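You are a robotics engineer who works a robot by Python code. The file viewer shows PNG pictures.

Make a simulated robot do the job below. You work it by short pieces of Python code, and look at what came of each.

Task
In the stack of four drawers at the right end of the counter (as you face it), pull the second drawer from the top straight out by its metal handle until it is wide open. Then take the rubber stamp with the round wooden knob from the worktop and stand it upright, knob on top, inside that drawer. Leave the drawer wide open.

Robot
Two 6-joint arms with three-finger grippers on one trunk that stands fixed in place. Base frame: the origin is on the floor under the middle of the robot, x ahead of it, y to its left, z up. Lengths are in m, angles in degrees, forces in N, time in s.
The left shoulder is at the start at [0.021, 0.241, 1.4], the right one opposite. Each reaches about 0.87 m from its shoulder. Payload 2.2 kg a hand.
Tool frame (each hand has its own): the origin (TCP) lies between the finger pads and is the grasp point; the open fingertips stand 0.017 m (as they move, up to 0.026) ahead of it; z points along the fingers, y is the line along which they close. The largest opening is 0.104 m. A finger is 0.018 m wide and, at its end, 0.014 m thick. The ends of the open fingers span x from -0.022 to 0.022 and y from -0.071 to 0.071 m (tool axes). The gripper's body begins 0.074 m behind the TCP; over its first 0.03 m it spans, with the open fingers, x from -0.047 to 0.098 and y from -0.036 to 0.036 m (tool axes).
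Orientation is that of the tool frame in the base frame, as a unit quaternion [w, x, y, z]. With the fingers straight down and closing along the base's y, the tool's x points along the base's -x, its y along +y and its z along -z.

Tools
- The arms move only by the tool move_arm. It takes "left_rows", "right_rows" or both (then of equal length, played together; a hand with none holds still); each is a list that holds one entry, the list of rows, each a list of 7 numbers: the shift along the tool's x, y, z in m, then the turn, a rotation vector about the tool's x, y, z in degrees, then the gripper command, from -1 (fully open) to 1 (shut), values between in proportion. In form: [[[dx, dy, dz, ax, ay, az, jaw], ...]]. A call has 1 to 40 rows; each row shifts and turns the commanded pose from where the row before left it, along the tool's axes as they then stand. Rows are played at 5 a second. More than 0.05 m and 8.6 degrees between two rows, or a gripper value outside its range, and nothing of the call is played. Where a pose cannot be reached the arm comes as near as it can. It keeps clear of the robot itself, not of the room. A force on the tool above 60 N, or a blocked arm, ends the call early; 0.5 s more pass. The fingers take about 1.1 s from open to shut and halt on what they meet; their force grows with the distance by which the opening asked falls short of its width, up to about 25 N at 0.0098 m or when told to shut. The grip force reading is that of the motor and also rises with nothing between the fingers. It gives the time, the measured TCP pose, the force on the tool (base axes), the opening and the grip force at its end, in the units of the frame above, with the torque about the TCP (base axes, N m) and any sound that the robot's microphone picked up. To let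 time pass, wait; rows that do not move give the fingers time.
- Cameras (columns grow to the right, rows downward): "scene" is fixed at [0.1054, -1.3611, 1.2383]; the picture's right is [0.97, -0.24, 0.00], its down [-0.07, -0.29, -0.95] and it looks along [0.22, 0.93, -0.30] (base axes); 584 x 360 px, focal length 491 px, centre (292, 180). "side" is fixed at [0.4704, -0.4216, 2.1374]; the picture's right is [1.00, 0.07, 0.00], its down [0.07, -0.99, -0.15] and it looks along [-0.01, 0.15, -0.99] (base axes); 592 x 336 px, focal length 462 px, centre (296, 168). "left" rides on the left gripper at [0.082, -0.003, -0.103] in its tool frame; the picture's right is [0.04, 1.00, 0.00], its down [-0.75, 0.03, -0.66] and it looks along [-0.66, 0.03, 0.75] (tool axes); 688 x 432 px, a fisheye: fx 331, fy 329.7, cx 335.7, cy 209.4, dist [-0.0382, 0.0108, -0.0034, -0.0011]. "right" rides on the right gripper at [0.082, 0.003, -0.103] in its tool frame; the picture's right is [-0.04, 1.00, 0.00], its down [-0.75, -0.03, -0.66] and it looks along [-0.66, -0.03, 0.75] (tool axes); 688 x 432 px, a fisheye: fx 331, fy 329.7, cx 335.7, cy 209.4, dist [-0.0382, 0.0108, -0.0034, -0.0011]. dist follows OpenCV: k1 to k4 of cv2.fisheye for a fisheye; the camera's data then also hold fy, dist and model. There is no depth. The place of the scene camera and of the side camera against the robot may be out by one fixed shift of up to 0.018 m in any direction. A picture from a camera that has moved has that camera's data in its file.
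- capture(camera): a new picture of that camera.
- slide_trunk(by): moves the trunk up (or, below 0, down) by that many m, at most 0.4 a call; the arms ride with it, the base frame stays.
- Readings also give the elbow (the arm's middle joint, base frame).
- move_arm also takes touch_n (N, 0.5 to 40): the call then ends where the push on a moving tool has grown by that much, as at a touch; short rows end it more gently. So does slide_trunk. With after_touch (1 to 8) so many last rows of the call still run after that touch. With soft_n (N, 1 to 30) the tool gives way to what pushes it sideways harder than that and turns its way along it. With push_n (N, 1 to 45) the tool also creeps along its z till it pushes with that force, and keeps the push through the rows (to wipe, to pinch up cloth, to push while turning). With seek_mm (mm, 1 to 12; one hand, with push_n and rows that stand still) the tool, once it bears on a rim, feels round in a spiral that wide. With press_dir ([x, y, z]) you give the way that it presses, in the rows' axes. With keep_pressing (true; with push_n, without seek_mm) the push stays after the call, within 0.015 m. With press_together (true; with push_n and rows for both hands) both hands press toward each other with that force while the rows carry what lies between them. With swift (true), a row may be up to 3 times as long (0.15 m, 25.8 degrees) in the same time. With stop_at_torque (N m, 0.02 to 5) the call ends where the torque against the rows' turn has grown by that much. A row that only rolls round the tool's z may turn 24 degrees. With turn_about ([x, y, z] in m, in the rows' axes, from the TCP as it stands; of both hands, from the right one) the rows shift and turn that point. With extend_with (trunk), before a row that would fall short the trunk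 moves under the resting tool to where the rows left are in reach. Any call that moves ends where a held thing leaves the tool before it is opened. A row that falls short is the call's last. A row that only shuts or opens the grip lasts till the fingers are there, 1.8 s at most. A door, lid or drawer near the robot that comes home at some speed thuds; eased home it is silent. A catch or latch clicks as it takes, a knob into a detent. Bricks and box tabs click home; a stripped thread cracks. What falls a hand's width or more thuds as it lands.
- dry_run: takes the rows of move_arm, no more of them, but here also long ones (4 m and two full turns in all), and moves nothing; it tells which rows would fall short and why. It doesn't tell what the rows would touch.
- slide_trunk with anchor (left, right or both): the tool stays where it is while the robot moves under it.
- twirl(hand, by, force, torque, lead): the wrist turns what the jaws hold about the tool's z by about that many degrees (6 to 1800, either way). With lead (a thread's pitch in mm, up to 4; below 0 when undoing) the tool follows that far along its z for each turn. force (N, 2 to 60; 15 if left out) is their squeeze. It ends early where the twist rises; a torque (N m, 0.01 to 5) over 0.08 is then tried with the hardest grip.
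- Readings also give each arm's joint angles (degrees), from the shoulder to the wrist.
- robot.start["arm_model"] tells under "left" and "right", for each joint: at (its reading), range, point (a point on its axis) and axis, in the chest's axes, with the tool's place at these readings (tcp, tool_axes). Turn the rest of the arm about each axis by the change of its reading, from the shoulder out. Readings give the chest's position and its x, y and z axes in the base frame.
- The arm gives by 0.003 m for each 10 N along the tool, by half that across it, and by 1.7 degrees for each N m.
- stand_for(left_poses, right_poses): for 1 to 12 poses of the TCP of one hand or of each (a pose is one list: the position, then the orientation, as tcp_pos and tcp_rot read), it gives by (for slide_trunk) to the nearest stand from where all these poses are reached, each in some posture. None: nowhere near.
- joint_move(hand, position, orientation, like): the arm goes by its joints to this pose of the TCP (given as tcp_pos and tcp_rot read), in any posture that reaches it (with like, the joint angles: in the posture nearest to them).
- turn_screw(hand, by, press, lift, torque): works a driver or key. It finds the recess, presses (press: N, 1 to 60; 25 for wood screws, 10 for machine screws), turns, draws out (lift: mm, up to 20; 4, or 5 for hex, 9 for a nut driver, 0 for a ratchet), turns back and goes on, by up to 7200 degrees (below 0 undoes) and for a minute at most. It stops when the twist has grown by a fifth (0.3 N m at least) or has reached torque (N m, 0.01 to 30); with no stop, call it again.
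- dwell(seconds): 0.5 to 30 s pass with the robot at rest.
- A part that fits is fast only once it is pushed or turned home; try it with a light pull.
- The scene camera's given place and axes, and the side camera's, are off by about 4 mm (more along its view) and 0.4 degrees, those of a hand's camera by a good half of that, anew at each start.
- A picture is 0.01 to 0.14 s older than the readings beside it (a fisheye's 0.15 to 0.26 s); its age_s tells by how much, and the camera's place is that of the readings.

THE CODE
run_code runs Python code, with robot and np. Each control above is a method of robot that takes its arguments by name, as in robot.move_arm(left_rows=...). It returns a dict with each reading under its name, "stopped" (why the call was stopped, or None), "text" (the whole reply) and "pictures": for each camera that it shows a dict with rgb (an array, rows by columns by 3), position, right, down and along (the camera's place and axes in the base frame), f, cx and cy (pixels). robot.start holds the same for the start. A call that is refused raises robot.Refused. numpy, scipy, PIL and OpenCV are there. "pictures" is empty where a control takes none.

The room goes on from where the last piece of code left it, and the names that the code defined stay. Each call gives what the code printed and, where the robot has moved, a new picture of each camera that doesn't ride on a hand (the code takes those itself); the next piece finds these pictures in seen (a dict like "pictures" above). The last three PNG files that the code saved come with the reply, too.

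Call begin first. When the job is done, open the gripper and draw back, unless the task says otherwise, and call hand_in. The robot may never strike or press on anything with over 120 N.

Request:
begin()

```text
The code runs in /workdir/runs/start0.
time: 0.0
left_tcp_pos: [0.6145, 0.2418, 1.0951]
left_tcp_rot: [0.0, 0.0, 1.0, 0.0]
left_contact_force: [0.8, -0.8, 0.8]
left_moment: [-0.03, 0.02, 0.0]
left_grip_width: 0.1042
left_gripper_force: 0.2
left_joint angles: [52.3, 0.0, 0.0, 61.0, 0.0, -112.9, 0.0]
left_elbow: [0.309, 0.2405, 1.213]
right_tcp_pos: [0.3118, -0.422, 1.0957]
right_tcp_rot: [-0.001, 0.0, 1.0, -0.001]
right_contact_force: [-0.6, -0.6, 0.3]
right_moment: [0.03, -0.02, -0.04]
right_grip_width: 0.1041
right_gripper_force: 0.0
right_joint angles: [-16.4, 88.5, 0.0, 126.3, 78.8, -77.5, 37.3]
right_elbow: [0.0453, -0.582, 1.3844]
trunk travel left (down, up): [-0.592, 0.149]
chest position: [0.003, -0.0002, 1.4002]
chest axes: [[1.0, -0.0002, -0.0055], [0.0002, 1.0, 0.0001], [0.0055, -0.0001, 1.0]]
at 0 s; pictures: scene, side
```

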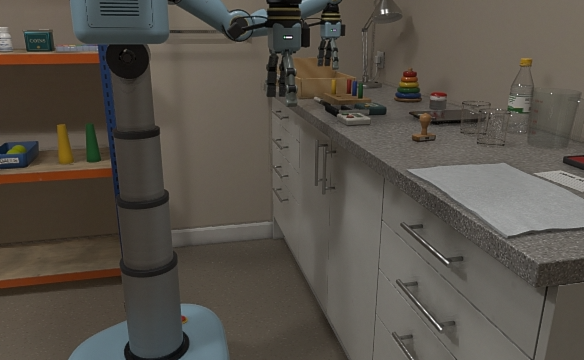

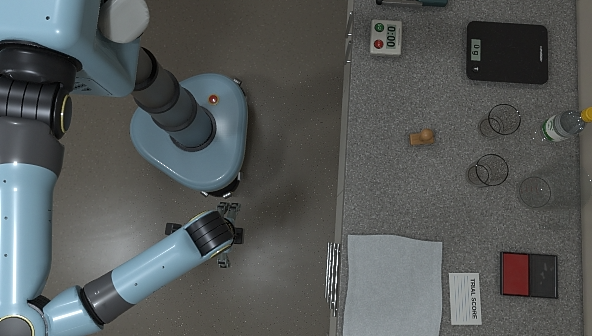

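```python
from PIL import Image
import cv2
print({k:v for k,v in robot.start.items() if k not in('pictures',)})
def save(p,name,s=2,crop=None):
    im=Image.fromarray(p['rgb'])
    if crop: im=im.crop(crop)
    im=im.resize((int(im.width*s),int(im.height*s)),Image.LANCZOS); im.save(name)
for k,p in robot.start['pictures'].items():
    print(k,{a:b for a,b in p.items() if a!='rgb'})
    save(p,k+'.png',3)
r=robot.capture(camera='right'); print(r.keys()); 
p=r['pictures']['right']; print({a:b for a,b in p.items() if a!='rgb'}); save(p,'right.png',2)
```

```text
{'stopped': None, 'text': 'time: 0.0\nleft_tcp_pos: [0.6145, 0.2418, 1.0951]\nleft_tcp_rot: [0.0, 0.0, 1.0, 0.0]\nleft_contact_force: [0.8, -0.8, 0.8]\nleft_moment: [-0.03, 0.02, 0.0]\nleft_grip_width: 0.1042\nleft_gripper_force: 0.2\nleft_joint angles: [52.3, 0.0, 0.0, 61.0, 0.0, -112.9, 0.0]\nleft_elbow: [0.309, 0.2405, 1.213]\nright_tcp_pos: [0.3118, -0.422, 1.0957]\nright_tcp_rot: [-0.001, 0.0, 1.0, -0.001]\nright_contact_force: [-0.6, -0.6, 0.3]\nright_moment: [0.03, -0.02, -0.04]\nright_grip_width: 0.1041\nright_gripper_force: 0.0\nright_joint angles: [-16.4, 88.5, 0.0, 126.3, 78.8, -77.5, 37.3]\nright_elbow: [0.0453, -0.582, 1.3844]\ntrunk travel left (down, up): [-0.592, 0.149]\nchest position: [0.003, -0.0002, 1.4002]\nchest axes: [[1.0, -0.0002, -0.0055], [0.0002, 1.0, 0.0001], [0.0055, -0.0001, 1.0]]', 'time': 0.0, 'left_tcp_pos': [0.6145, 0.2418, 1.0951], 'left_tcp_rot': [0.0, 0.0, 1.0, 0.0], 'left_contact_force': [0.8, -0.8, 0.8], 'left_moment': [-0.03, 0.02, 0.0], 'left_grip_width': 0.1042, 'left_gripper_force': 0.2, 'left_joint angles': [52.3, 0.0, 0.0, 61.0, 0.0, -112.9, 0.0], 'left_elbow': [0.309, 0.2405, 1.213], 'right_tcp_pos': [0.3118, -0.422, 1.0957], 'right_tcp_rot': [-0.001, 0.0, 1.0, -0.001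], 'right_contact_force': [-0.6, -0.6, 0.3], 'right_moment': [0.03, -0.02, -0.04], 'right_grip_width': 0.1041, 'right_gripper_force': 0.0, 'right_joint angles': [-16.4, 88.5, 0.0, 126.3, 78.8, -77.5, 37.3], 'right_elbow': [0.0453, -0.582, 1.3844], 'trunk travel left (down, up)': [-0.592, 0.149], 'chest position': [0.003, -0.0002, 1.4002], 'chest axes': [[1.0, -0.0002, -0.0055], [0.0002, 1.0, 0.0001], [0.0055, -0.0001, 1.0]], 'arm_model': {'left': {'at': [52.28, 0.02, 0.0, 60.96, 0.04, -112.94, 0.04], 'range': [[-66.0, 170.0], [-23.0, 147.0], [0.0, 0.0], [2.0, 144.0], [-164.0, 164.0], [-115.0, 115.0], [-172.0, 172.0]], 'point': [[0.0195, 0.1704, 0.0002], [0.0195, 0.2414, 0.0002], [0.1009, 0.2414, -0.0627], [0.3096, 0.2415, -0.1856], [0.4148, 0.2415, -0.1735], [0.6127, 0.2415, -0.0884], [0.613, 0.2415, -0.1434]], 'axis': [[0.0, -1.0, 0.0001], [0.6115, 0.0001, 0.7913], [0.0, 0.0, 0.0], [0.0003, -1.0, -0.0001], [-0.9187, -0.0002, -0.3949], [0.0, -1.0, 0.0005], [-0.0056, 0.0005, 1.0]], 'slides': [False, False, False, False, False, False, False], 'tcp': [0.6139, 0.2414, -0.3006], 'tool_axes': [[-1.0, -0.0007, -0.0056], [-0.0007, 1.0, -0.0005], [0.0056, -0.0005, -1.0]]}, 'right': {'at': [-16.4, 88.48, 0.0, 126.28, 78.8, -77.52, 37.25], 'range': [[-66.0, 170.0], [-23.0, 147.0], [0.0, 0.0], [2.0, 144.0], [-164.0, 164.0], [-115.0, 115.0], [-172.0, 172.0]], 'point': [[0.0195, -0.17, 0.0003], [0.0195, -0.241, 0.0003], [0.0187, -0.3439, -0.0023], [0.0461, -0.5841, -0.017], [0.142, -0.5486, -0.0442], [0.3096, -0.4212, -0.09], [0.3099, -0.4212, -0.145]], 'axis': [[0.0, -1.0, 0.0001], [-0.9594, 0.0, 0.282], [0.0, 0.0, 0.0], [0.2819, -0.0264, 0.9591], [0.7778, 0.5915, -0.2123], [0.6057, -0.7957, 0.0026], [0.0046, 0.0002, -1.0]], 'slides': [False, False, False, False, False, False, False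], 'tcp': [0.3106, -0.4212, -0.3021], 'tool_axes': [[-1.0, -0.0005, -0.0046], [-0.0005, 1.0, 0.0002], [0.0046, 0.0002, -1.0]]}}}
scene {'position': array([ 0.1054, -1.3611,  1.2383]), 'right': array([ 0.9719, -0.2354,  0.    ]), 'down': array([-0.0712, -0.2941, -0.9531]), 'along': array([ 0.2244,  0.9263, -0.3026]), 'f': 490.8, 'cx': 292.0, 'cy': 180.0, 'age_s': 0.02}
right {'position': array([ 0.229 , -0.4194,  1.1987]), 'right': array([3.890e-02, 9.992e-01, 3.000e-04]), 'down': array([ 0.7545, -0.0296,  0.6557]), 'along': array([ 0.6552, -0.0253, -0.7551]), 'f': 331.0, 'cx': 335.7, 'cy': 209.4, 'fy': 329.7, 'dist': array([-0.0382,  0.0108, -0.0034, -0.0011]), 'model': 'fisheye', 'age_s': 0.236}
left {'position': array([0.5341, 0.2383, 1.199 ]), 'right': array([-3.980e-02,  9.992e-01, -8.000e-04]), 'down': array([0.7533, 0.0305, 0.657 ]), 'along': array([ 0.6565,  0.0256, -0.7539]), 'f': 331.0, 'cx': 335.7, 'cy': 209.4, 'fy': 329.7, 'dist': array([-0.0382,  0.0108, -0.0034, -0.0011]), 'model': 'fisheye', 'age_s': 0.161}
side {'position': array([ 0.4704, -0.4216,  2.1374]), 'right': array([0.9976, 0.0689, 0.    ]), 'down': array([ 0.0681, -0.9864, -0.1493]), 'along': array([-0.0103,  0.149 , -0.9888]), 'f': 461.6, 'cx': 296.0, 'cy': 168.0, 'age_s': 0.036}
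dict_keys(['stopped', 'text', 'taken', 'pictures'])
{'position': array([ 0.229 , -0.4194,  1.1987]), 'right': array([3.890e-02, 9.992e-01, 3.000e-04]), 'down': array([ 0.7545, -0.0296,  0.6557]), 'along': array([ 0.6552, -0.0253, -0.7551]), 'f': 331.0, 'cx': 335.7, 'cy': 209.4, 'fy': 329.7, 'dist': array([-0.0382,  0.0108, -0.0034, -0.0011]), 'model': 'fisheye', 'age_s': 0.236}
at 0 s; pictures: scene.png, side.png, right.png
```

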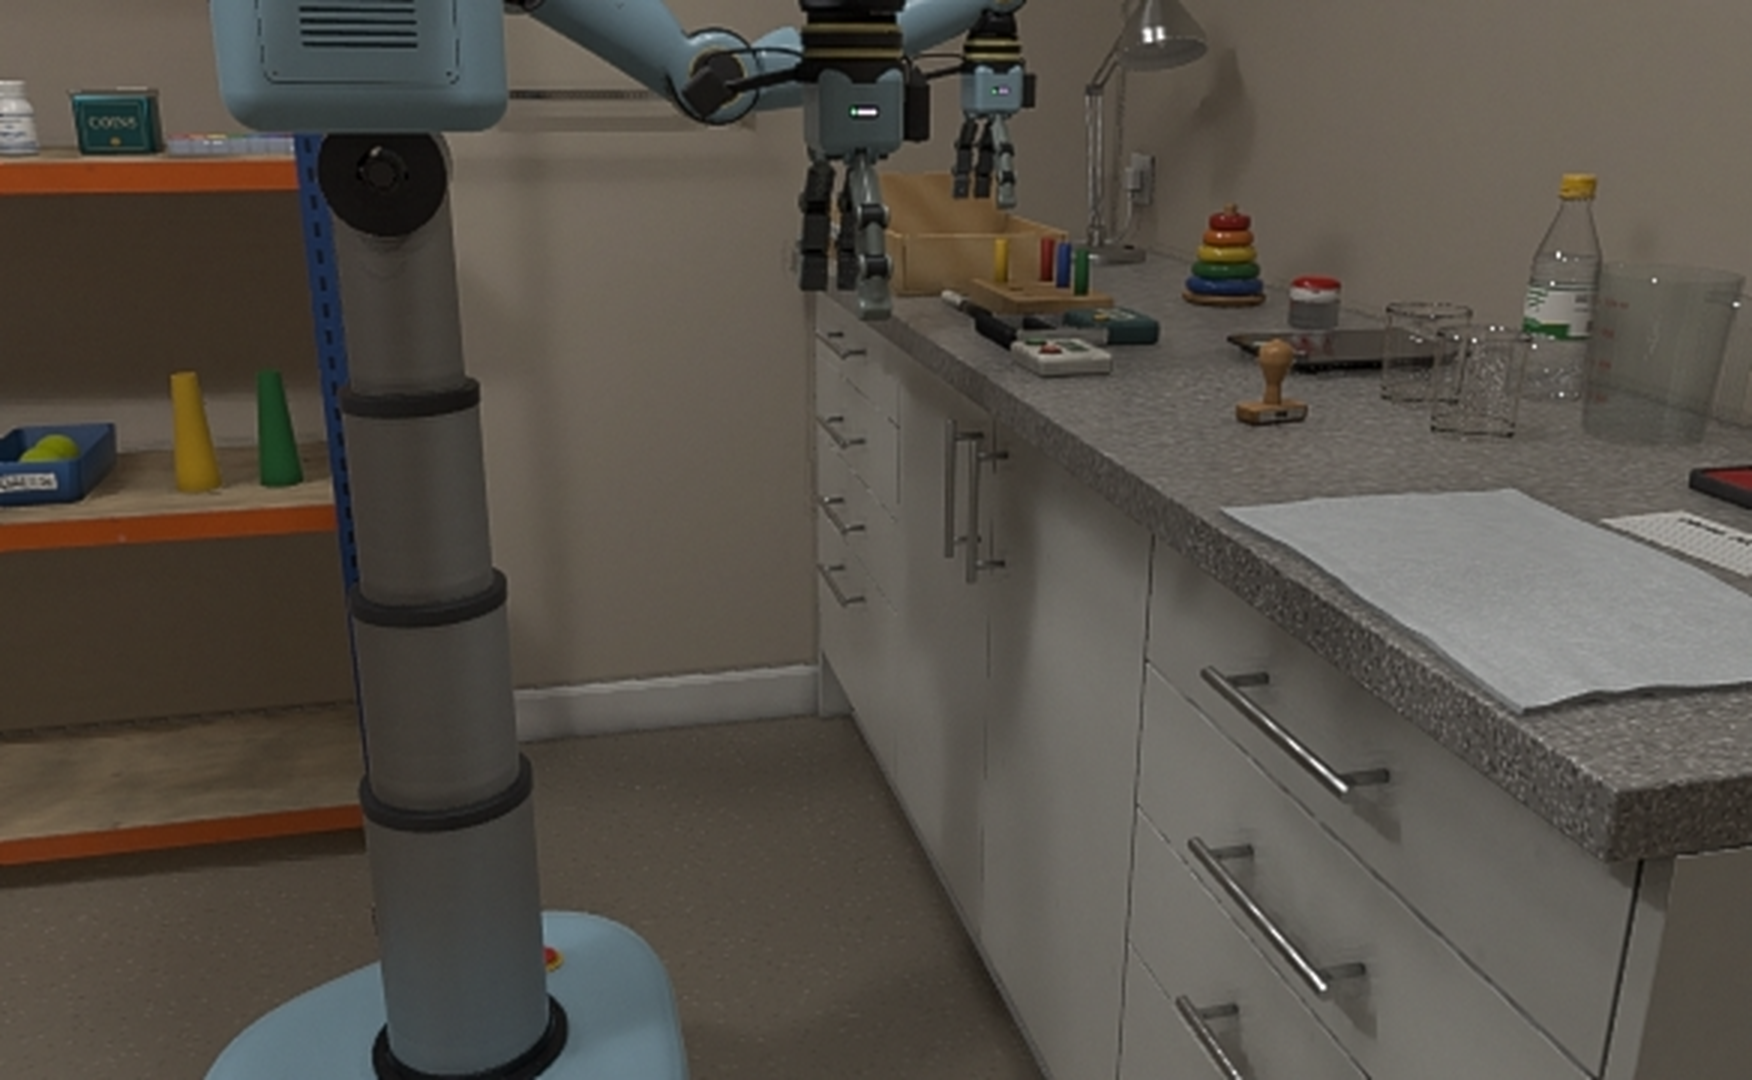

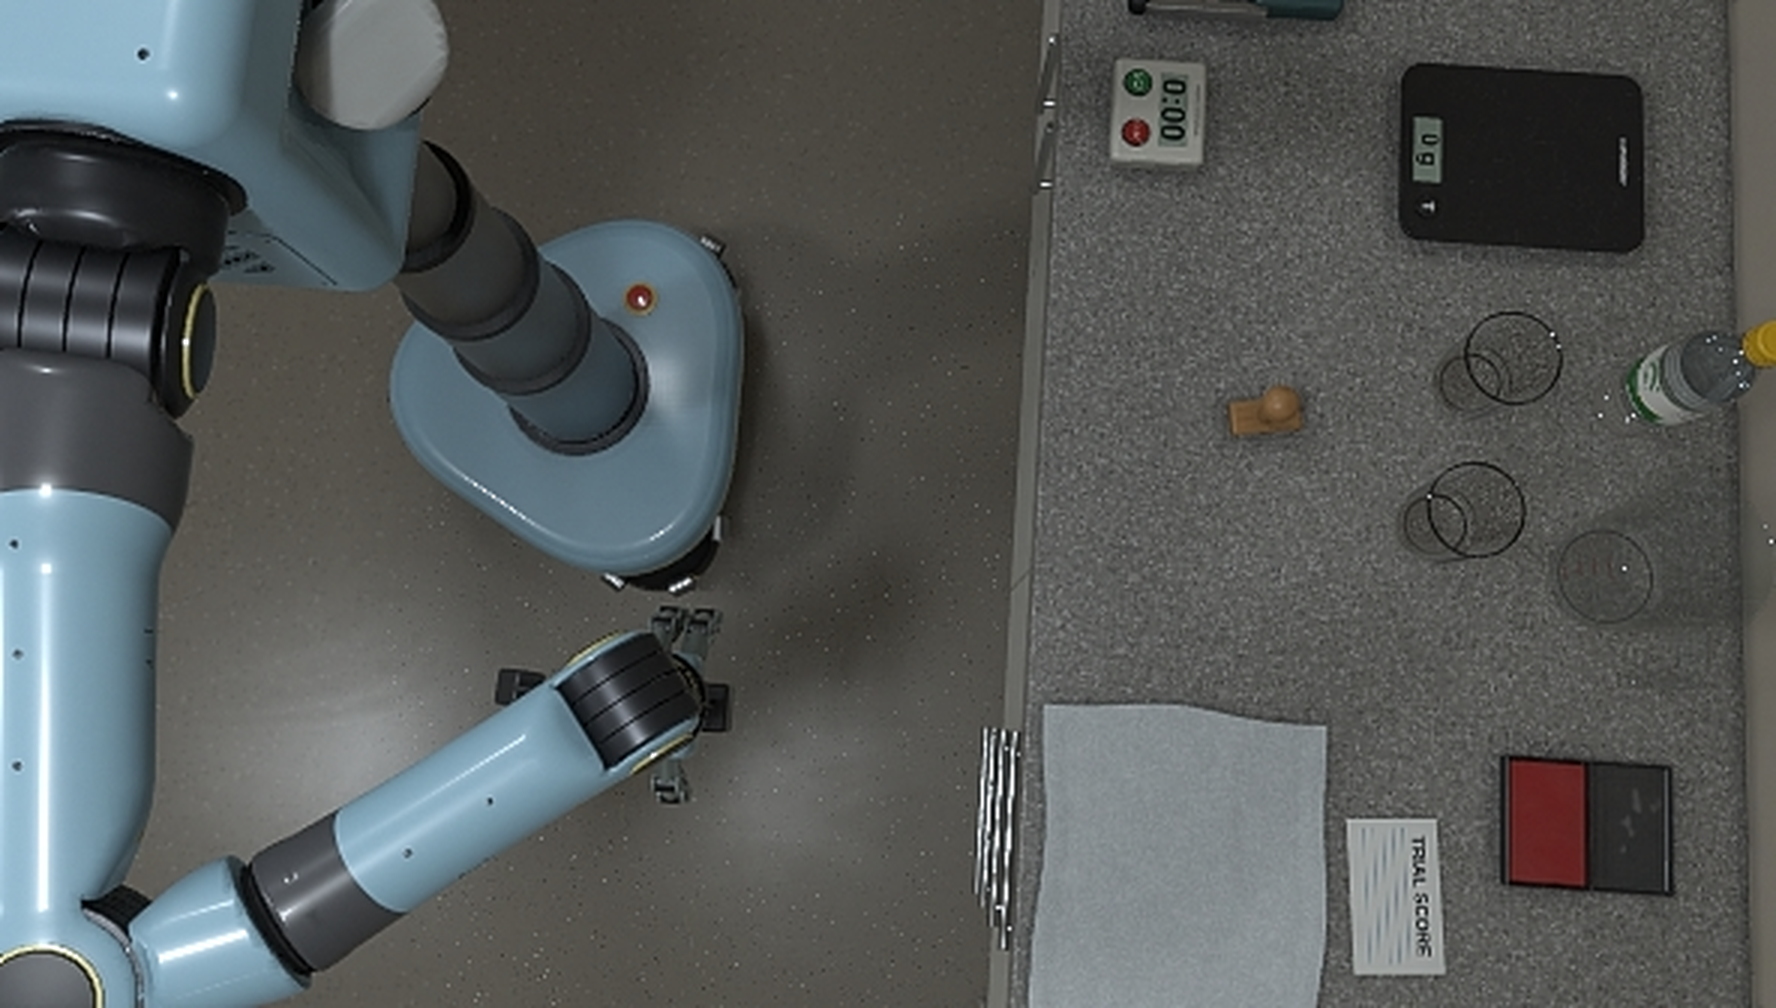

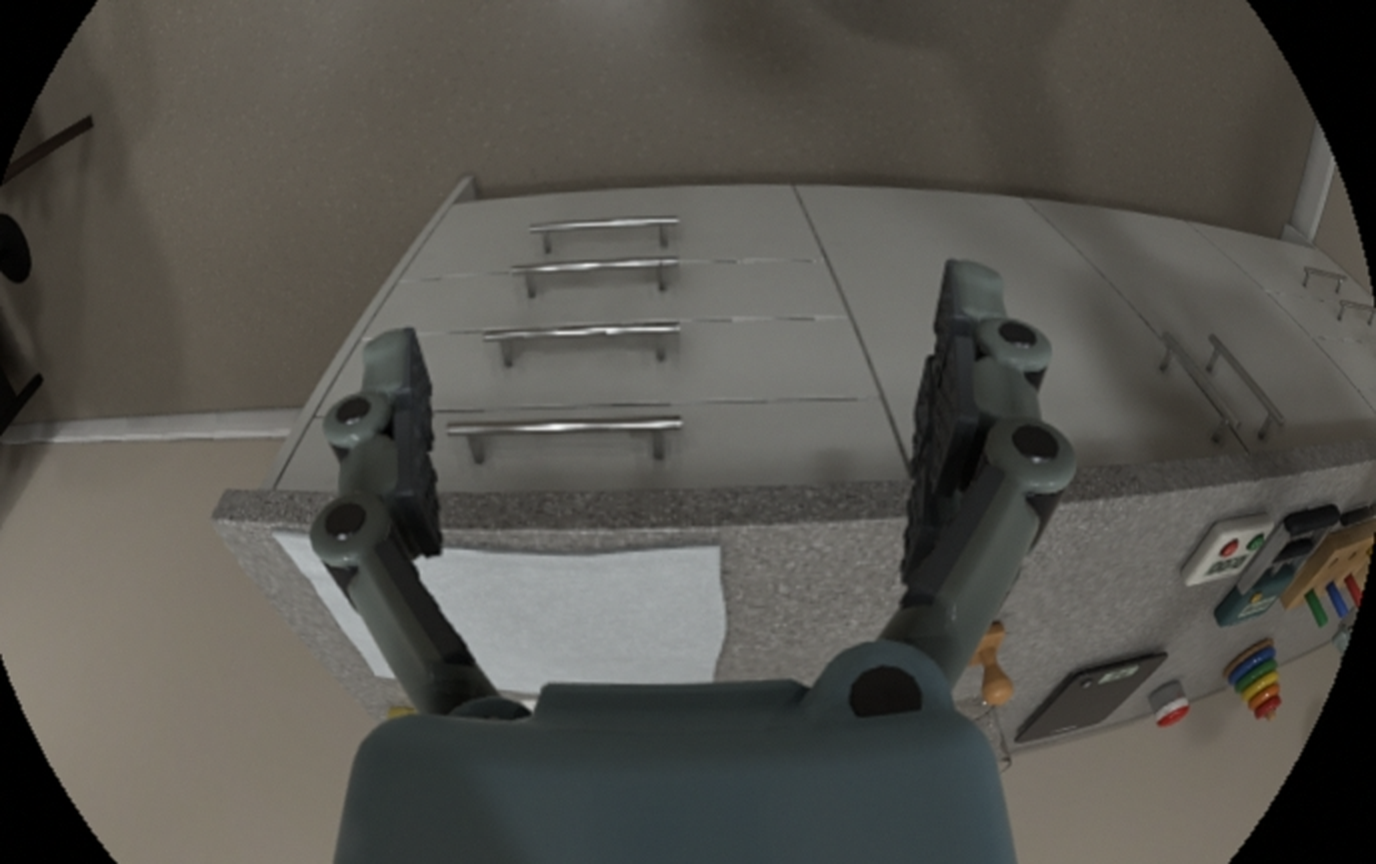

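```python
from scipy.spatial.transform import Rotation as Rot
np.set_printoptions(precision=4,suppress=True)
def ray(p,u,v):
    if p.get('model')=='fisheye':
        K=np.array([[p['f'],0,p['cx']],[0,p['fy'],p['cy']],[0,0,1]])
        xd=(u-p['cx'])/p['f']; yd=(v-p['cy'])/p['fy']; td=np.hypot(xd,yd); th=td; k=p['dist']
        for i in range(30): th=td/(1+k[0]*th**2+k[1]*th**4+k[2]*th**6+k[3]*th**8)
        c=np.array([np.sin(th)*xd/max(td,1e-9),np.sin(th)*yd/max(td,1e-9),np.cos(th)])
    else:
        c=np.array([(u-p['cx'])/p['f'],(v-p['cy'])/p['f'],1.0])
    d=c[0]*np.array(p['right'])+c[1]*np.array(p['down'])+c[2]*np.array(p['along'])
    return np.array(p['position']),d/np.linalg.norm(d)
def proj(p,X):
    d=np.array(X)-p['position']; c=np.array([d@p['right'],d@p['down'],d@p['along']])
    if p.get('model')=='fisheye':
        r=np.hypot(c[0],c[1]); th=np.arctan2(r,c[2]); k=p['dist']; td=th*(1+k[0]*th**2+k[1]*th**4+k[2]*th**6+k[3]*th**8)
        return np.array([p['cx']+p['f']*td*c[0]/r,p['cy']+p['fy']*td*c[1]/r])
    return np.array([p['cx']+p['f']*c[0]/c[2],p['cy']+p['f']*c[1]/c[2]])
def tri(*obs):
    A=np.zeros((3,3));b=np.zeros(3);R=[]
    for p,u,v in obs:
        o,d=ray(p,u,v);M=np.eye(3)-np.outer(d,d);A+=M;b+=M@o;R.append((o,M))
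    X=np.linalg.solve(A,b)
    return X,np.array([np.linalg.norm(M@(X-o)) for o,M in R])
def onplane(p,u,v,ax,val):
    o,d=ray(p,u,v); return o+d*(val-o[ax])/d[ax]
S0=robot.start['pictures']['scene'];D0=robot.start['pictures']['side'];R0=robot.start['pictures']['right'];L0=robot.start['pictures']['left']
def s(p,u,v,k): return (p,(u+.5)/k-.5,(v+.5)/k-.5)
print('h2 -y',tri(s(R0,485,337,2),s(S0,1322,990,3)))
print('h2 +y',tri(s(R0,679,327,2),s(S0,1195,843,3)))
print('h1 -y',tri(s(R0,448,430,2),s(S0,1345,795,3)))
print('h1 +y',tri(s(R0,682,423,2),s(S0,1208,672,3)))
print('h3 +y',tri(s(R0,678,261,2),s(S0,1183,1002,3)))
print('h2 post root -y',tri(s(R0,508,364,2),s(S0,1362,970,3)))
print('h2 post root +y',tri(s(R0,660,359,2),s(S0,1250,851,3)))
print('knob',tri(s(R0,997,689,2),s(S0,1276,357,3),s(D0,1280,405,3)))
print('corner top',tri(s(R0,213,516,2),s(S0,1617,795,3)))
print('paper corner',tri(s(R0,720,546,2),s(S0,1222,510,3),s(D0,1045,705,3)))
print('gap 1/2 +y',tri(s(R0,880,398,2),s(S0,1147,660,3)))
print('gap 2/3 +y',tri(s(R0,848,317,2),s(S0,1139,806,3)))
print('gap 3/4 +y',tri(s(R0,822,260,2),s(S0,1130,942,3)))
print('gap 1/2 -y',tri(s(R0,318,416,2),s(S0,1600,1078,3)))
save(L0,'left.png',2)
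```

```text
h2 -y (array([ 0.582 , -0.6209,  0.6627]), array([0.0039, 0.0039]))
h2 +y (array([ 0.5817, -0.4265,  0.6645]), array([0.0055, 0.0055]))
h1 -y (array([ 0.5823, -0.6223,  0.8043]), array([0.0049, 0.0049]))
h1 +y (array([ 0.5824, -0.4254,  0.8063]), array([0.0066, 0.0066]))
h3 +y (array([ 0.5821, -0.4263,  0.5212]), array([0.0046, 0.0046]))
h2 post root -y (array([ 0.6204, -0.6045,  0.6602]), array([0.0051, 0.0051]))
h2 post root +y (array([ 0.619 , -0.4466,  0.6638]), array([0.0049, 0.0049]))
knob (array([ 0.7823, -0.1353,  0.9787]), array([0.0107, 0.0094, 0.0044]))
corner top (array([ 0.5874, -0.8349,  0.9081]), array([0.0075, 0.0075]))
paper corner (array([ 0.6007, -0.4015,  0.9216]), array([0.0098, 0.0075, 0.0053]))
gap 1/2 +y (array([ 0.6177, -0.2398,  0.7391]), array([0.0067, 0.0067]))
gap 2/3 +y (array([ 0.6178, -0.2406,  0.5964]), array([0.0065, 0.0065]))
gap 3/4 +y (array([ 0.6169, -0.2433,  0.4567]), array([0.0049, 0.0049]))
gap 1/2 -y (array([ 0.6277, -0.8118,  0.7267]), array([0.0065, 0.0065]))
at 0 s; pictures: left.png
```

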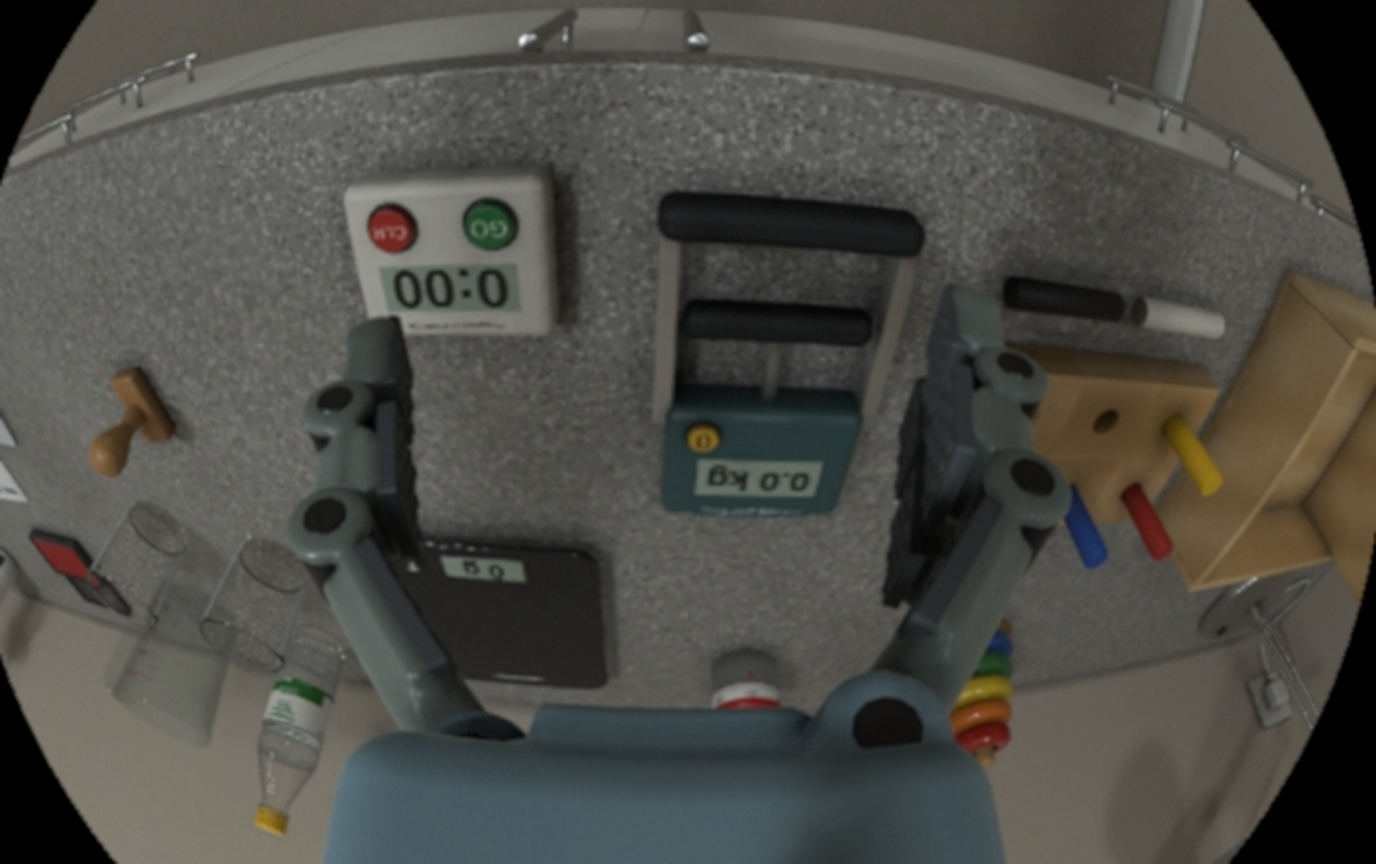

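```python
from scipy.optimize import least_squares
AM=robot.start['arm_model']
def fk(hand,q,cz=1.4002):
    m=AM[hand]; R=np.eye(3); t=np.zeros(3); pts=[]
    for i in range(7):
        p=np.array(m['point'][i]); pts.append(R@p+t)
        a=np.array(m['axis'][i])
        if np.linalg.norm(a)<.5: continue
        Ri=Rot.from_rotvec(a/np.linalg.norm(a)*np.radians(q[i]-m['at'][i])).as_matrix()
        t=t+R@(p-Ri@p); R=R@Ri
    c=np.array([0.003,0,cz])
    return R@np.array(m['tcp'])+t+c, R@np.array(m['tool_axes']).T, np.array(pts)+c
idx=[0,1,3,4,5,6]
def ik(hand,P,Rm,cz,q0):
    rg=np.array(AM[hand]['range'])[idx]
    def full(x): q=np.zeros(7); q[idx]=x; return q
    def f(x):
        p,R,_=fk(hand,full(x),cz); return np.r_[(p-P)*100,Rot.from_matrix(R.T@Rm).as_rotvec()*20]
    r=least_squares(f,np.clip(np.array(q0,float)[idx],rg[:,0]+.1,rg[:,1]-.1),bounds=(rg[:,0],rg[:,1]))
    return full(r.x),np.linalg.norm(r.fun)
def iks(hand,P,Rm,cz,n=14):
    rg=np.array(AM[hand]['range']); rs=np.random.RandomState(0); out=[]
    for i in range(n):
        q,e=ik(hand,P,Rm,cz,rs.uniform(rg[:,0],rg[:,1]))
        if e<.05 and not any(np.abs(q-o).max()<2 for o in out): out.append(q)
    return out
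def axes(z,y):
    z=np.array(z,float);z/=np.linalg.norm(z);y=np.array(y,float);y-=z*(y@z);y/=np.linalg.norm(y);return np.c_[np.cross(y,z),y,z]
def quat(R): x,y,z,w=Rot.from_matrix(R).as_quat(); return [w,x,y,z]
def mat(q): return Rot.from_quat([q[1],q[2],q[3],q[0]]).as_matrix()
np.set_printoptions(precision=3,suppress=True,linewidth=150)
for pitch in (0,20):
  for sg in (1,-1):
    Rm=axes([np.cos(np.radians(pitch)),0,-np.sin(np.radians(pitch))],[0,0,sg])
    poses=[[x,-.524,.66]+quat(Rm) for x in (.585,.45,.3,.2,.12)]
    print(pitch,sg,robot.stand_for(right_poses=poses)['text'])
for cz in (1.15,1.05,0.95):
  Rm=axes([1,0,0],[0,0,1])
  for q in iks('right',np.array([.585,-.524,.66]),Rm,cz):
    print('cz',cz)
    for x in (.585,.45,.3,.2,.12):
        q,e=ik('right',np.array([x,-.524,.66]),Rm,cz,q); print('   ',x,q.round(0),round(e,2),fk('right',q,cz)[2][3])
```

```text
0 1 by: -0.3
0 -1 by: -0.3
20 1 by: None
20 -1 by: None
cz 1.05
    0.585 [  7.  33.   0.  62. -11.  22. 133.] 0.0 [ 0.09  -0.429  0.769]
    0.45 [-21.  45.   0.  85.  37.  25.  98.] 0.0 [-0.038 -0.483  0.813]
    0.3 [-52.  57.   0.  96.  61.  49.  83.] 0.0 [-0.109 -0.527  0.91 ]
    0.2 [-66.  56.   0.  96.  58.  64.  85.] 0.45 [-0.141 -0.525  0.944]
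    0.12 [-66.  47.   0.  86.  45.  74.  93.] 2.48 [-0.181 -0.49   0.926]
cz 0.95
    0.585 [  2.  43.   0.  83. -12.   6. 145.] 0.0 [ 0.061 -0.476  0.701]
    0.45 [-37.  70.   0. 103.  88.  34.  68.] 0.0 [-0.024 -0.563  0.837]
    0.3 [-66.  76.   0. 107.  83.  70.  72.] 3.66 [-0.04  -0.574  0.889]
    0.2 [-66.  59.   0.  99.  62.  75.  81.] 6.82 [-0.124 -0.537  0.852]
    0.12 [-66.  50.   0.  88.  48.  86.  92.] 8.98 [-0.165 -0.505  0.833]
at 0 s; pictures: scene, side
```

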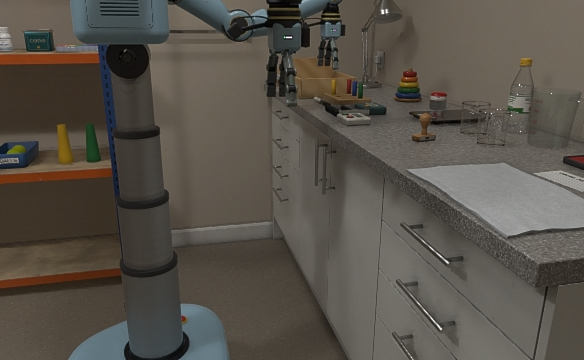

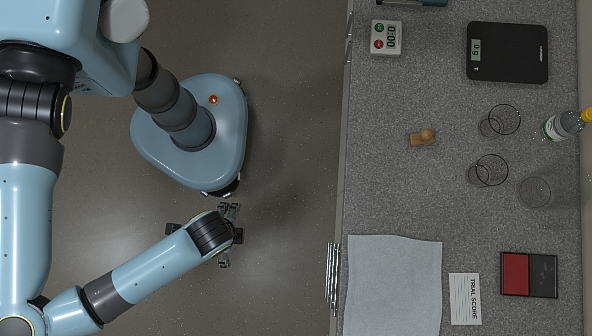

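```python
for pitch in (0,10,20,30):
 for cz in (1.16,1.13,1.10,1.07):
  Rm=axes([np.cos(np.radians(pitch)),0,-np.sin(np.radians(pitch))],[0,0,1])
  sols=iks('right',np.array([.585,-.524,.66]),Rm,cz,8)
  for q in sols:
    q0=q.copy(); last=None; mx=0
    for x in np.arange(.585,.05,-.02):
        q2,e=ik('right',np.array([x,-.524,.66]),Rm,cz,q)
        if e>.05: break
        mx=max(mx,np.abs(q2-q).max()); q=q2; last=x
    print(pitch,cz,'start',q0.round(0),'to x',round(last,3),q.round(0),'maxstep',round(mx))
```

```text
0 1.13 start [ 20.  27.   0.  32. -13.  41. 126.] to x 0.065 [-59.  36.   0.  70.  32.  76. 102.] maxstep 8
0 1.1 start [ 13.  29.   0.  47. -12.  32. 129.] to x 0.085 [-65.  41.   0.  80.  39.  73.  97.] maxstep 6
0 1.07 start [  9.  32.   0.  57. -11.  26. 131.] to x 0.185 [-64.  52.   0.  92.  53.  63.  88.] maxstep 6
10 1.16 start [ 19.  27.   0.  35. -25.  32. 136.] to x 0.065 [-61.  37.   0.  73.  31.  65. 101.] maxstep 8
10 1.16 start [ 19.  27.   0.  35. 155. -32. -44.] to x 0.545 [  8.  29.   0.  48. 161. -27. -45.] maxstep 8
10 1.13 start [ 13.  29.   0.  48. -28.  24. 144.] to x 0.105 [-65.  44.   0.  84.  41.  60.  95.] maxstep 7
10 1.13 start [ 13.  29.   0.  48. 152. -24. -36.] to x 0.545 [  4.  32.   0.  59. 159. -21. -39.] maxstep 6
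10 1.1 start [  9.  32.   0.  58. -34.  18. 153.] to x 0.185 [-66.  54.   0.  94.  56.  53.  86.] maxstep 10
10 1.1 start [  9.  32.   0.  58. 146. -18. -27.] to x 0.545 [  0.  35.   0.  67. 157. -16. -33.] maxstep 6
10 1.07 start [  7.  34.   0.  66. -43.  14. 166.] to x 0.265 [-63.  64.   0. 100.  71.  49.  78.] maxstep 17
10 1.07 start [  7.  34.   0.  66. 137. -14. -14.] to x 0.545 [ -2.  38.   0.  74. 153. -11. -26.] maxstep 10
20 1.16 start [ 15.  29.   0.  48. -56.  20. 169.] to x 0.105 [-66.  45.   0.  85.  42.  49.  94.] maxstep 13
20 1.16 start [ 15.  29.   0.  48. 124. -20. -11.] to x 0.465 [-12.  37.   0.  73. 154. -12. -27.] maxstep 10
20 1.13 start [  11.   32.    0.   57.  -71.   17. -172.] to x 0.525 [  -2.   36.    0.   70.  -64.   12. -172.] maxstep 5
20 1.13 start [ 11.  32.   0.  57. 109. -17.   8.] to x 0.465 [-15.  41.   0.  80. 151.  -7. -20.] maxstep 17
20 1.1 start [   8.   34.    0.   65.  -87.   16. -152.] to x 0.485 [ -13.   44.    0.   83.  -68.    5. -159.] maxstep 11
20 1.1 start [  8.  34.   0.  65.  93. -16.  28.] to x 0.465 [-18.  46.   0.  86. 148.  -3. -12.] maxstep 35
20 1.07 start [   7.   37.    0.   72. -102.   16. -133.] to x 0.485 [ -16.   48.    0.   89. -120.    3. -102.] maxstep 13
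20 1.07 start [  7.  37.   0.  72.  78. -16.  47.] to x 0.325 [-60.  75.   0. 105.  92.  39.  67.] maxstep 87
30 1.16 start [  14.   31.    0.   54. -101.   21. -146.] to x 0.185 [ -65.   57.    0.   96. -115.  -32. -100.] maxstep 85
30 1.16 start [ 14.  31.   0.  54.  79. -21.  34.] to x 0.385 [-29.  47.   0.  88. 137.  -1.   0.] maxstep 45
30 1.13 start [  12.   33.    0.   62. -112.   23. -131.] to x 0.405 [ -28.   51.    0.   92. -158.    3.  -61.] maxstep 30
30 1.13 start [ 12.  33.   0.  62.  68. -23.  49.] to x 0.405 [-28.  51.   0.  92.  22.  -3. 119.] maxstep 30
30 1.1 start [  10.   36.    0.   69. -119.   25. -119.] to x 0.425 [ -28.   55.    0.   95. -163.    7.  -51.] maxstep 25
30 1.1 start [ 10.  36.   0.  69.  61. -25.  61.] to x 0.405 [-33.  59.   0.  98. -22.  -7. 171.] maxstep 42
30 1.07 start [   9.   38.    0.   75. -124.   28. -111.] to x 0.445 [ -26.   59.    0.   98. -161.   11.  -49.] maxstep 21
30 1.07 start [  9.  38.   0.  75.  56. -28.  69.] to x 0.425 [-32.  64.   0. 100. -12. -10. 166.] maxstep 35
at 0 s; pictures: none, as the robot has not moved
```

```python
ST=dict(robot.start)
def upd(r,show=True):
    for k,v in r.items():
        if k not in('pictures','text'): ST[k]=v
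    if show: print(r['text'])
    return r
def pose(h): return np.array(ST[h+'_tcp_pos']),mat(ST[h+'_tcp_rot'])
def mkrows(P0,R0_,wps,jaw,step=.03,astep=6):
    rows=[]
    for P1,R1 in wps:
        P1=np.array(P1,float); R1=R0_ if R1 is None else R1
        rv=Rot.from_matrix(R0_.T@R1).as_rotvec()
        n=max(1,int(np.ceil(np.linalg.norm(P1-P0)/step)),int(np.ceil(np.degrees(np.linalg.norm(rv))/astep)))
        Rc=R0_
        for i in range(n):
            rows.append([float(v) for v in np.r_[Rc.T@((P1-P0)/n),np.degrees(rv)/n,jaw]])
            Rc=Rc@Rot.from_rotvec(rv/n).as_matrix()
        P0,R0_=P1,R1
    return rows
def go(h,wps,jaw,step=.03,astep=6,dry=False,show=True,**kw):
    P0,R0_=pose(h); rows=mkrows(P0,R0_,wps,jaw,step,astep)
    if dry: r=robot.dry_run(**{h+'_rows':[rows]}); print(r['text']); return r
    return upd(robot.move_arm(**{h+'_rows':[rows]},**kw),show)
go('left',[([.42,.28,1.095],None),([.31,.40,1.095],None)],-1,dry=True)
```

```text
left hand would fall short: row 1, 2, 3, 4, 5, 6, 7, 8, 9, 10, 11, 12, 13 (row 1: joint 5 at its end (1 is at the shoulder); short by 0.016 m and 0.0 degrees; another posture of the arm reaches the last pose; with extend_with the robot looks for a place from which the rows are in reach)
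at 0 s; pictures: scene, side
```

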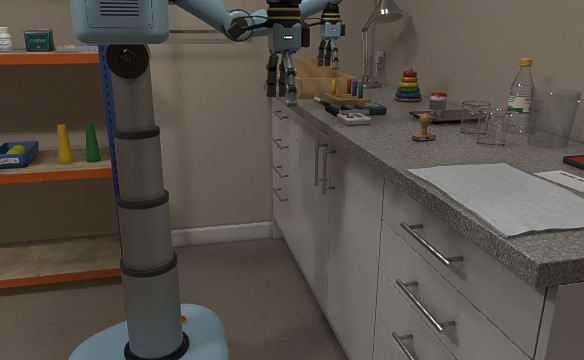

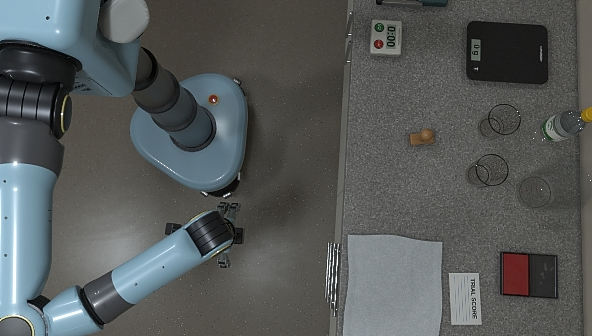

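```python
def Rp(tilt,yaw=0,roll=0):
    # tilt from straight down toward +x, then yaw about base z; roll about tool z
    t=np.radians(tilt); R=axes([np.sin(t),0,-np.cos(t)],[0,1,0])
    return Rot.from_euler('z',yaw,degrees=True).as_matrix()@R@Rot.from_euler('z',roll,degrees=True).as_matrix()
def sim(h,wps,cz=None,q=None,P0=None,R0_=None,every=3):
    cz=cz or ST['chest position'][2]; q=np.array(ST[h+'_joint angles']) if q is None else q
    if P0 is None: P0,R0_=pose(h)
    for k,r in enumerate(mkrows(P0,R0_,wps,0)):
        P0=P0+R0_@np.array(r[:3]); R0_=R0_@Rot.from_rotvec(np.radians(r[3:6])).as_matrix()
        q,e=ik(h,P0,R0_,cz,q)
        if k%every==0 or e>.05: print(k,P0,q.round(0),round(e,2),'elbow',fk(h,q,cz)[2][3],'wrist',fk(h,q,cz)[2][5])
    print('end',q.round(0)); return q
wl=[([.60,.25,1.12],Rp(35)),([.42,.28,1.08],Rp(65))]
sim('left',wl)
P0,R0_=pose('left'); print(robot.dry_run(left_rows=[mkrows(P0,R0_,wl,-1)])['text'])
```

```text
0 [0.612 0.243 1.099] [  47.    0.    0.   70.    0. -112.   -0.] 0.0 elbow [0.296 0.243 1.19 ] wrist [0.591 0.243 1.31 ]
3 [0.605 0.247 1.112] [  36.    1.    0.   91.    1. -104.    0.] 0.0 elbow [0.249 0.247 1.141] wrist [0.521 0.247 1.307]
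6 [0.574 0.254 1.114] [ 22.   3.   0. 109.   3. -92.   1.] 0.0 elbow [0.18  0.258 1.095] wrist [0.44  0.254 1.279]
9 [0.497 0.267 1.097] [  1.   8.   0. 126.   5. -75.   5.] 0.0 elbow [0.059 0.29  1.061] wrist [0.33  0.267 1.227]
12 [0.42 0.28 1.08] [-22.  16.   0. 135.   1. -47.  15.] 0.0 elbow [-0.074  0.335  1.083] wrist [0.228 0.28  1.17 ]
end [-22.  16.   0. 135.   1. -47.  15.]
every row is in reach
at 0 s; pictures: scene, side
```

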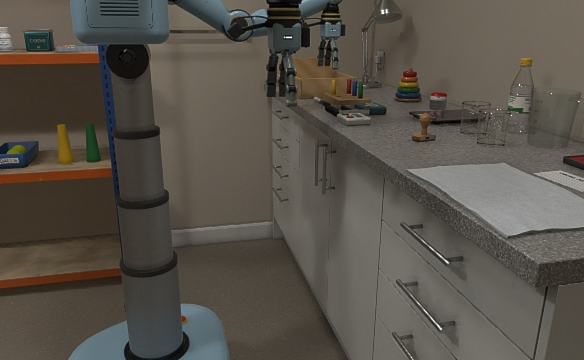

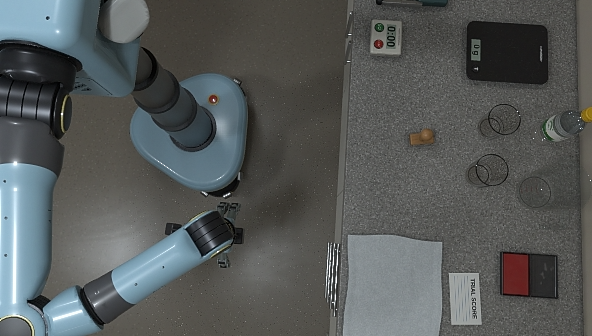

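```python
go('left',wl,-1)
RH=axes([1,0,0],[0,0,1])
qs=iks('right',np.array([.40,-.524,.95]),RH,1.40); print(qs)
q0=np.array(ST['right_joint angles'])
for q1 in qs:
  for t in np.linspace(0,1,7):
    p,R,pts=fk('right',q0+(q1-q0)*t); print(round(t,2),p,R[:,2],pts[3])
```

```text
time: 3.1
left_tcp_pos: [0.4194, 0.2801, 1.0817]
left_tcp_rot: [0.538, -0.002, 0.843, 0.0]
left_contact_force: [0.5, -0.5, 0.5]
left_moment: [-0.02, -0.02, 0.03]
left_grip_width: 0.1042
left_gripper_force: 0.0
left_joint angles: [-21.7, 15.6, 0.0, 134.9, 1.0, -47.7, 15.1]
left_elbow: [-0.0702, 0.3332, 1.0837]
right_tcp_pos: [0.3114, -0.4221, 1.0959]
right_tcp_rot: [-0.001, 0.0, 1.0, 0.0]
right_contact_force: [-0.4, -0.5, 0.7]
right_moment: [0.0, -0.02, 0.01]
right_grip_width: 0.1041
right_gripper_force: 0.1
right_joint angles: [-16.2, 88.1, 0.0, 126.2, 78.7, -77.9, 37.1]
right_elbow: [0.0444, -0.5855, 1.3797]
left joints allow a turn about the tool's z of: [180.0, -150.0]
trunk travel left (down, up): [-0.592, 0.149]
chest position: [0.0025, 0.0, 1.4002]
chest axes: [[1.0, -0.0002, -0.0051], [0.0002, 1.0, 0.0], [0.0051, 0.0, 1.0]]
[array([ -23.474,   39.185,    0.   ,   76.247, -154.083,  -35.134,  -74.878]), array([-23.469,  39.167,   0.   ,  76.265,  25.894,  35.125, 105.127])]
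0.0 [ 0.314 -0.421  1.098] [ 0.004  0.001 -1.   ] [ 0.049 -0.584  1.381]
0.17 [ 0.405 -0.539  1.089] [ 0.397 -0.373 -0.838] [ 0.034 -0.579  1.334]
0.33 [ 0.446 -0.633  1.118] [ 0.606 -0.656 -0.451] [ 0.017 -0.567  1.289]
0.5 [ 0.451 -0.671  1.148] [ 0.704 -0.71  -0.022] [-0.001 -0.549  1.247]
0.67 [ 0.446 -0.649  1.141] [ 0.804 -0.537  0.255] [-0.019 -0.524  1.208]
0.83 [ 0.434 -0.591  1.073] [ 0.932 -0.253  0.26 ] [-0.037 -0.493  1.174]
1.0 [ 0.4   -0.524  0.95 ] [ 1. -0. -0.] [-0.055 -0.458  1.144]
0.0 [ 0.314 -0.421  1.098] [ 0.004  0.001 -1.   ] [ 0.049 -0.584  1.381]
0.17 [ 0.39  -0.434  1.068] [ 0.327  0.121 -0.937] [ 0.034 -0.579  1.334]
0.33 [ 0.446 -0.464  1.047] [ 0.606  0.14  -0.783] [ 0.017 -0.567  1.289]
0.5 [ 0.473 -0.5    1.029] [ 0.807  0.094 -0.583] [-0.001 -0.549  1.247]
0.67 [ 0.472 -0.529  1.007] [ 0.928  0.032 -0.372] [-0.019 -0.524  1.208]
0.83 [ 0.445 -0.539  0.981] [ 0.985 -0.006 -0.174] [-0.037 -0.493  1.174]
1.0 [ 0.4   -0.524  0.95 ] [ 1. -0. -0.] [-0.056 -0.458  1.144]
at 3 s; pictures: scene, side
```

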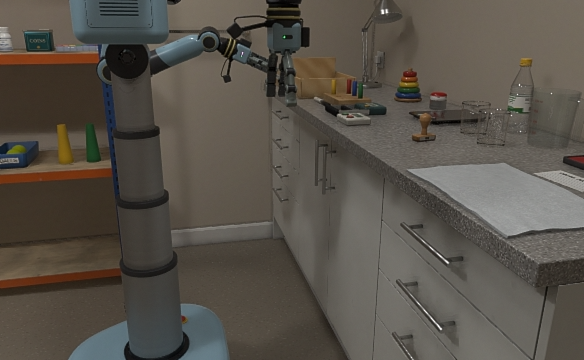

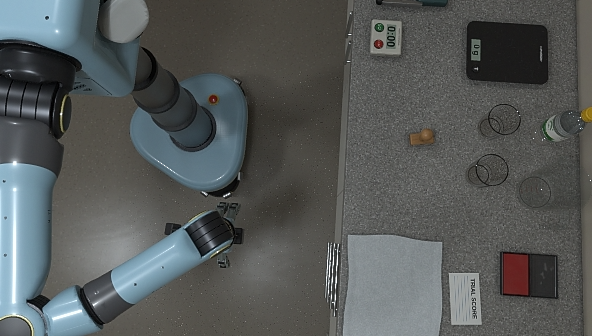

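```python
upd(robot.joint_move(hand='right',position=[.40,-.524,.95],orientation=quat(RH),like=[-23.5,39.2,0,76.3,25.9,35.1,105.1]))
def cap(c,name=None,k=2):
    p=robot.capture(camera=c)['pictures'][c]
    if name: save(p,name,k)
    return p
R1=cap('right','r1.png')
```

```text
time: 6.0
left_tcp_pos: [0.419, 0.2793, 1.0817]
left_tcp_rot: [0.538, -0.001, 0.843, 0.0]
left_contact_force: [-0.7, -0.5, -0.7]
left_moment: [-0.01, -0.03, -0.01]
left_grip_width: 0.1042
left_gripper_force: 0.0
left_joint angles: [-21.5, 15.7, 0.0, 135.1, 1.0, -48.2, 15.2]
left_elbow: [-0.0747, 0.3332, 1.079]
right_tcp_pos: [0.4006, -0.5246, 0.9501]
right_tcp_rot: [0.499, 0.499, 0.5, 0.501]
right_contact_force: [0.6, -0.9, -0.3]
right_moment: [0.01, 0.0, 0.0]
right_grip_width: 0.1041
right_gripper_force: 0.0
right_joint angles: [-23.1, 39.3, 0.0, 76.5, 25.9, 34.9, 105.2]
right_elbow: [-0.0547, -0.4607, 1.1434]
trunk travel left (down, up): [-0.592, 0.149]
chest position: [0.0021, -0.0006, 1.3987]
chest axes: [[1.0, 0.0, -0.0053], [0.0, 1.0, 0.0001], [0.0053, -0.0001, 1.0]]
at 6 s; pictures: scene, side, r1.png
```

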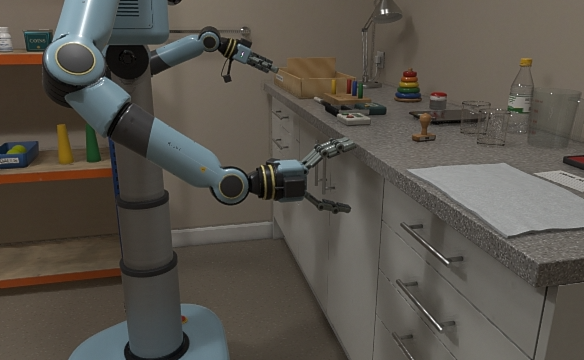

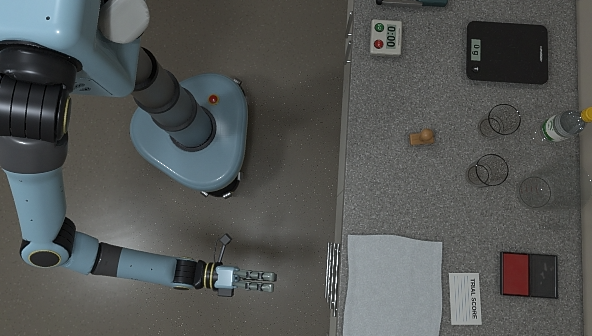

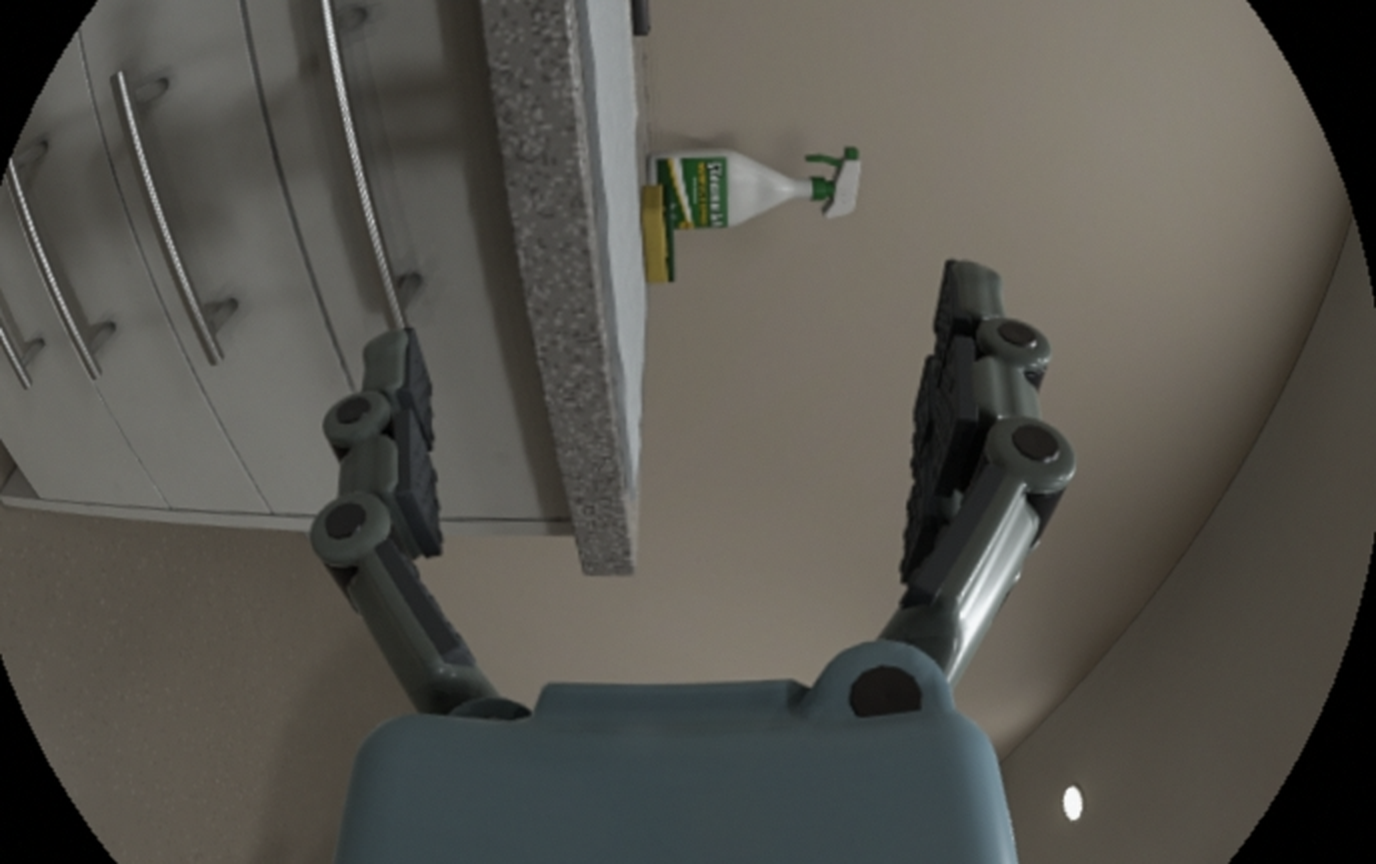

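```python
upd(robot.slide_trunk(by=-0.285))
R2=cap('right','r2.png')
print('h2 -y',tri(s(R0,485,337,2),s(R1,218,362,2)))
print('h2 +y',tri(s(R0,679,327,2),s(R1,117,73,2)))
```

```text
time: 10.0
left_tcp_pos: [0.4196, 0.2805, 0.797]
left_tcp_rot: [0.538, -0.001, 0.843, 0.0]
left_contact_force: [-1.3, -0.2, -0.5]
left_moment: [-0.02, 0.0, -0.01]
left_grip_width: 0.1042
left_gripper_force: 0.1
left_joint angles: [-20.9, 17.5, 0.0, 138.5, -1.1, -46.2, 18.4]
left_elbow: [-0.0756, 0.3428, 0.8092]
right_tcp_pos: [0.4009, -0.5243, 0.6644]
right_tcp_rot: [0.499, 0.499, 0.5, 0.501]
right_contact_force: [-1.1, -0.5, 0.0]
right_moment: [0.01, 0.03, 0.01]
right_grip_width: 0.1041
right_gripper_force: 0.0
right_joint angles: [-21.9, 40.7, 0.0, 78.8, 30.3, 37.5, 102.2]
right_elbow: [-0.0488, -0.4664, 0.8719]
trunk travel left (down, up): [-0.307, 0.434]
chest position: [0.0289, 0.0002, 1.1151]
chest axes: [[0.9937, 0.0, -0.1119], [0.0, 1.0, 0.0001], [0.1119, -0.0001, 0.9937]]
h2 -y (array([ 0.574, -0.621,  0.665]), array([0.003, 0.003]))
h2 +y (array([ 0.584, -0.428,  0.651]), array([0.002, 0.002]))
at 10 s; pictures: scene, side, r2.png
```

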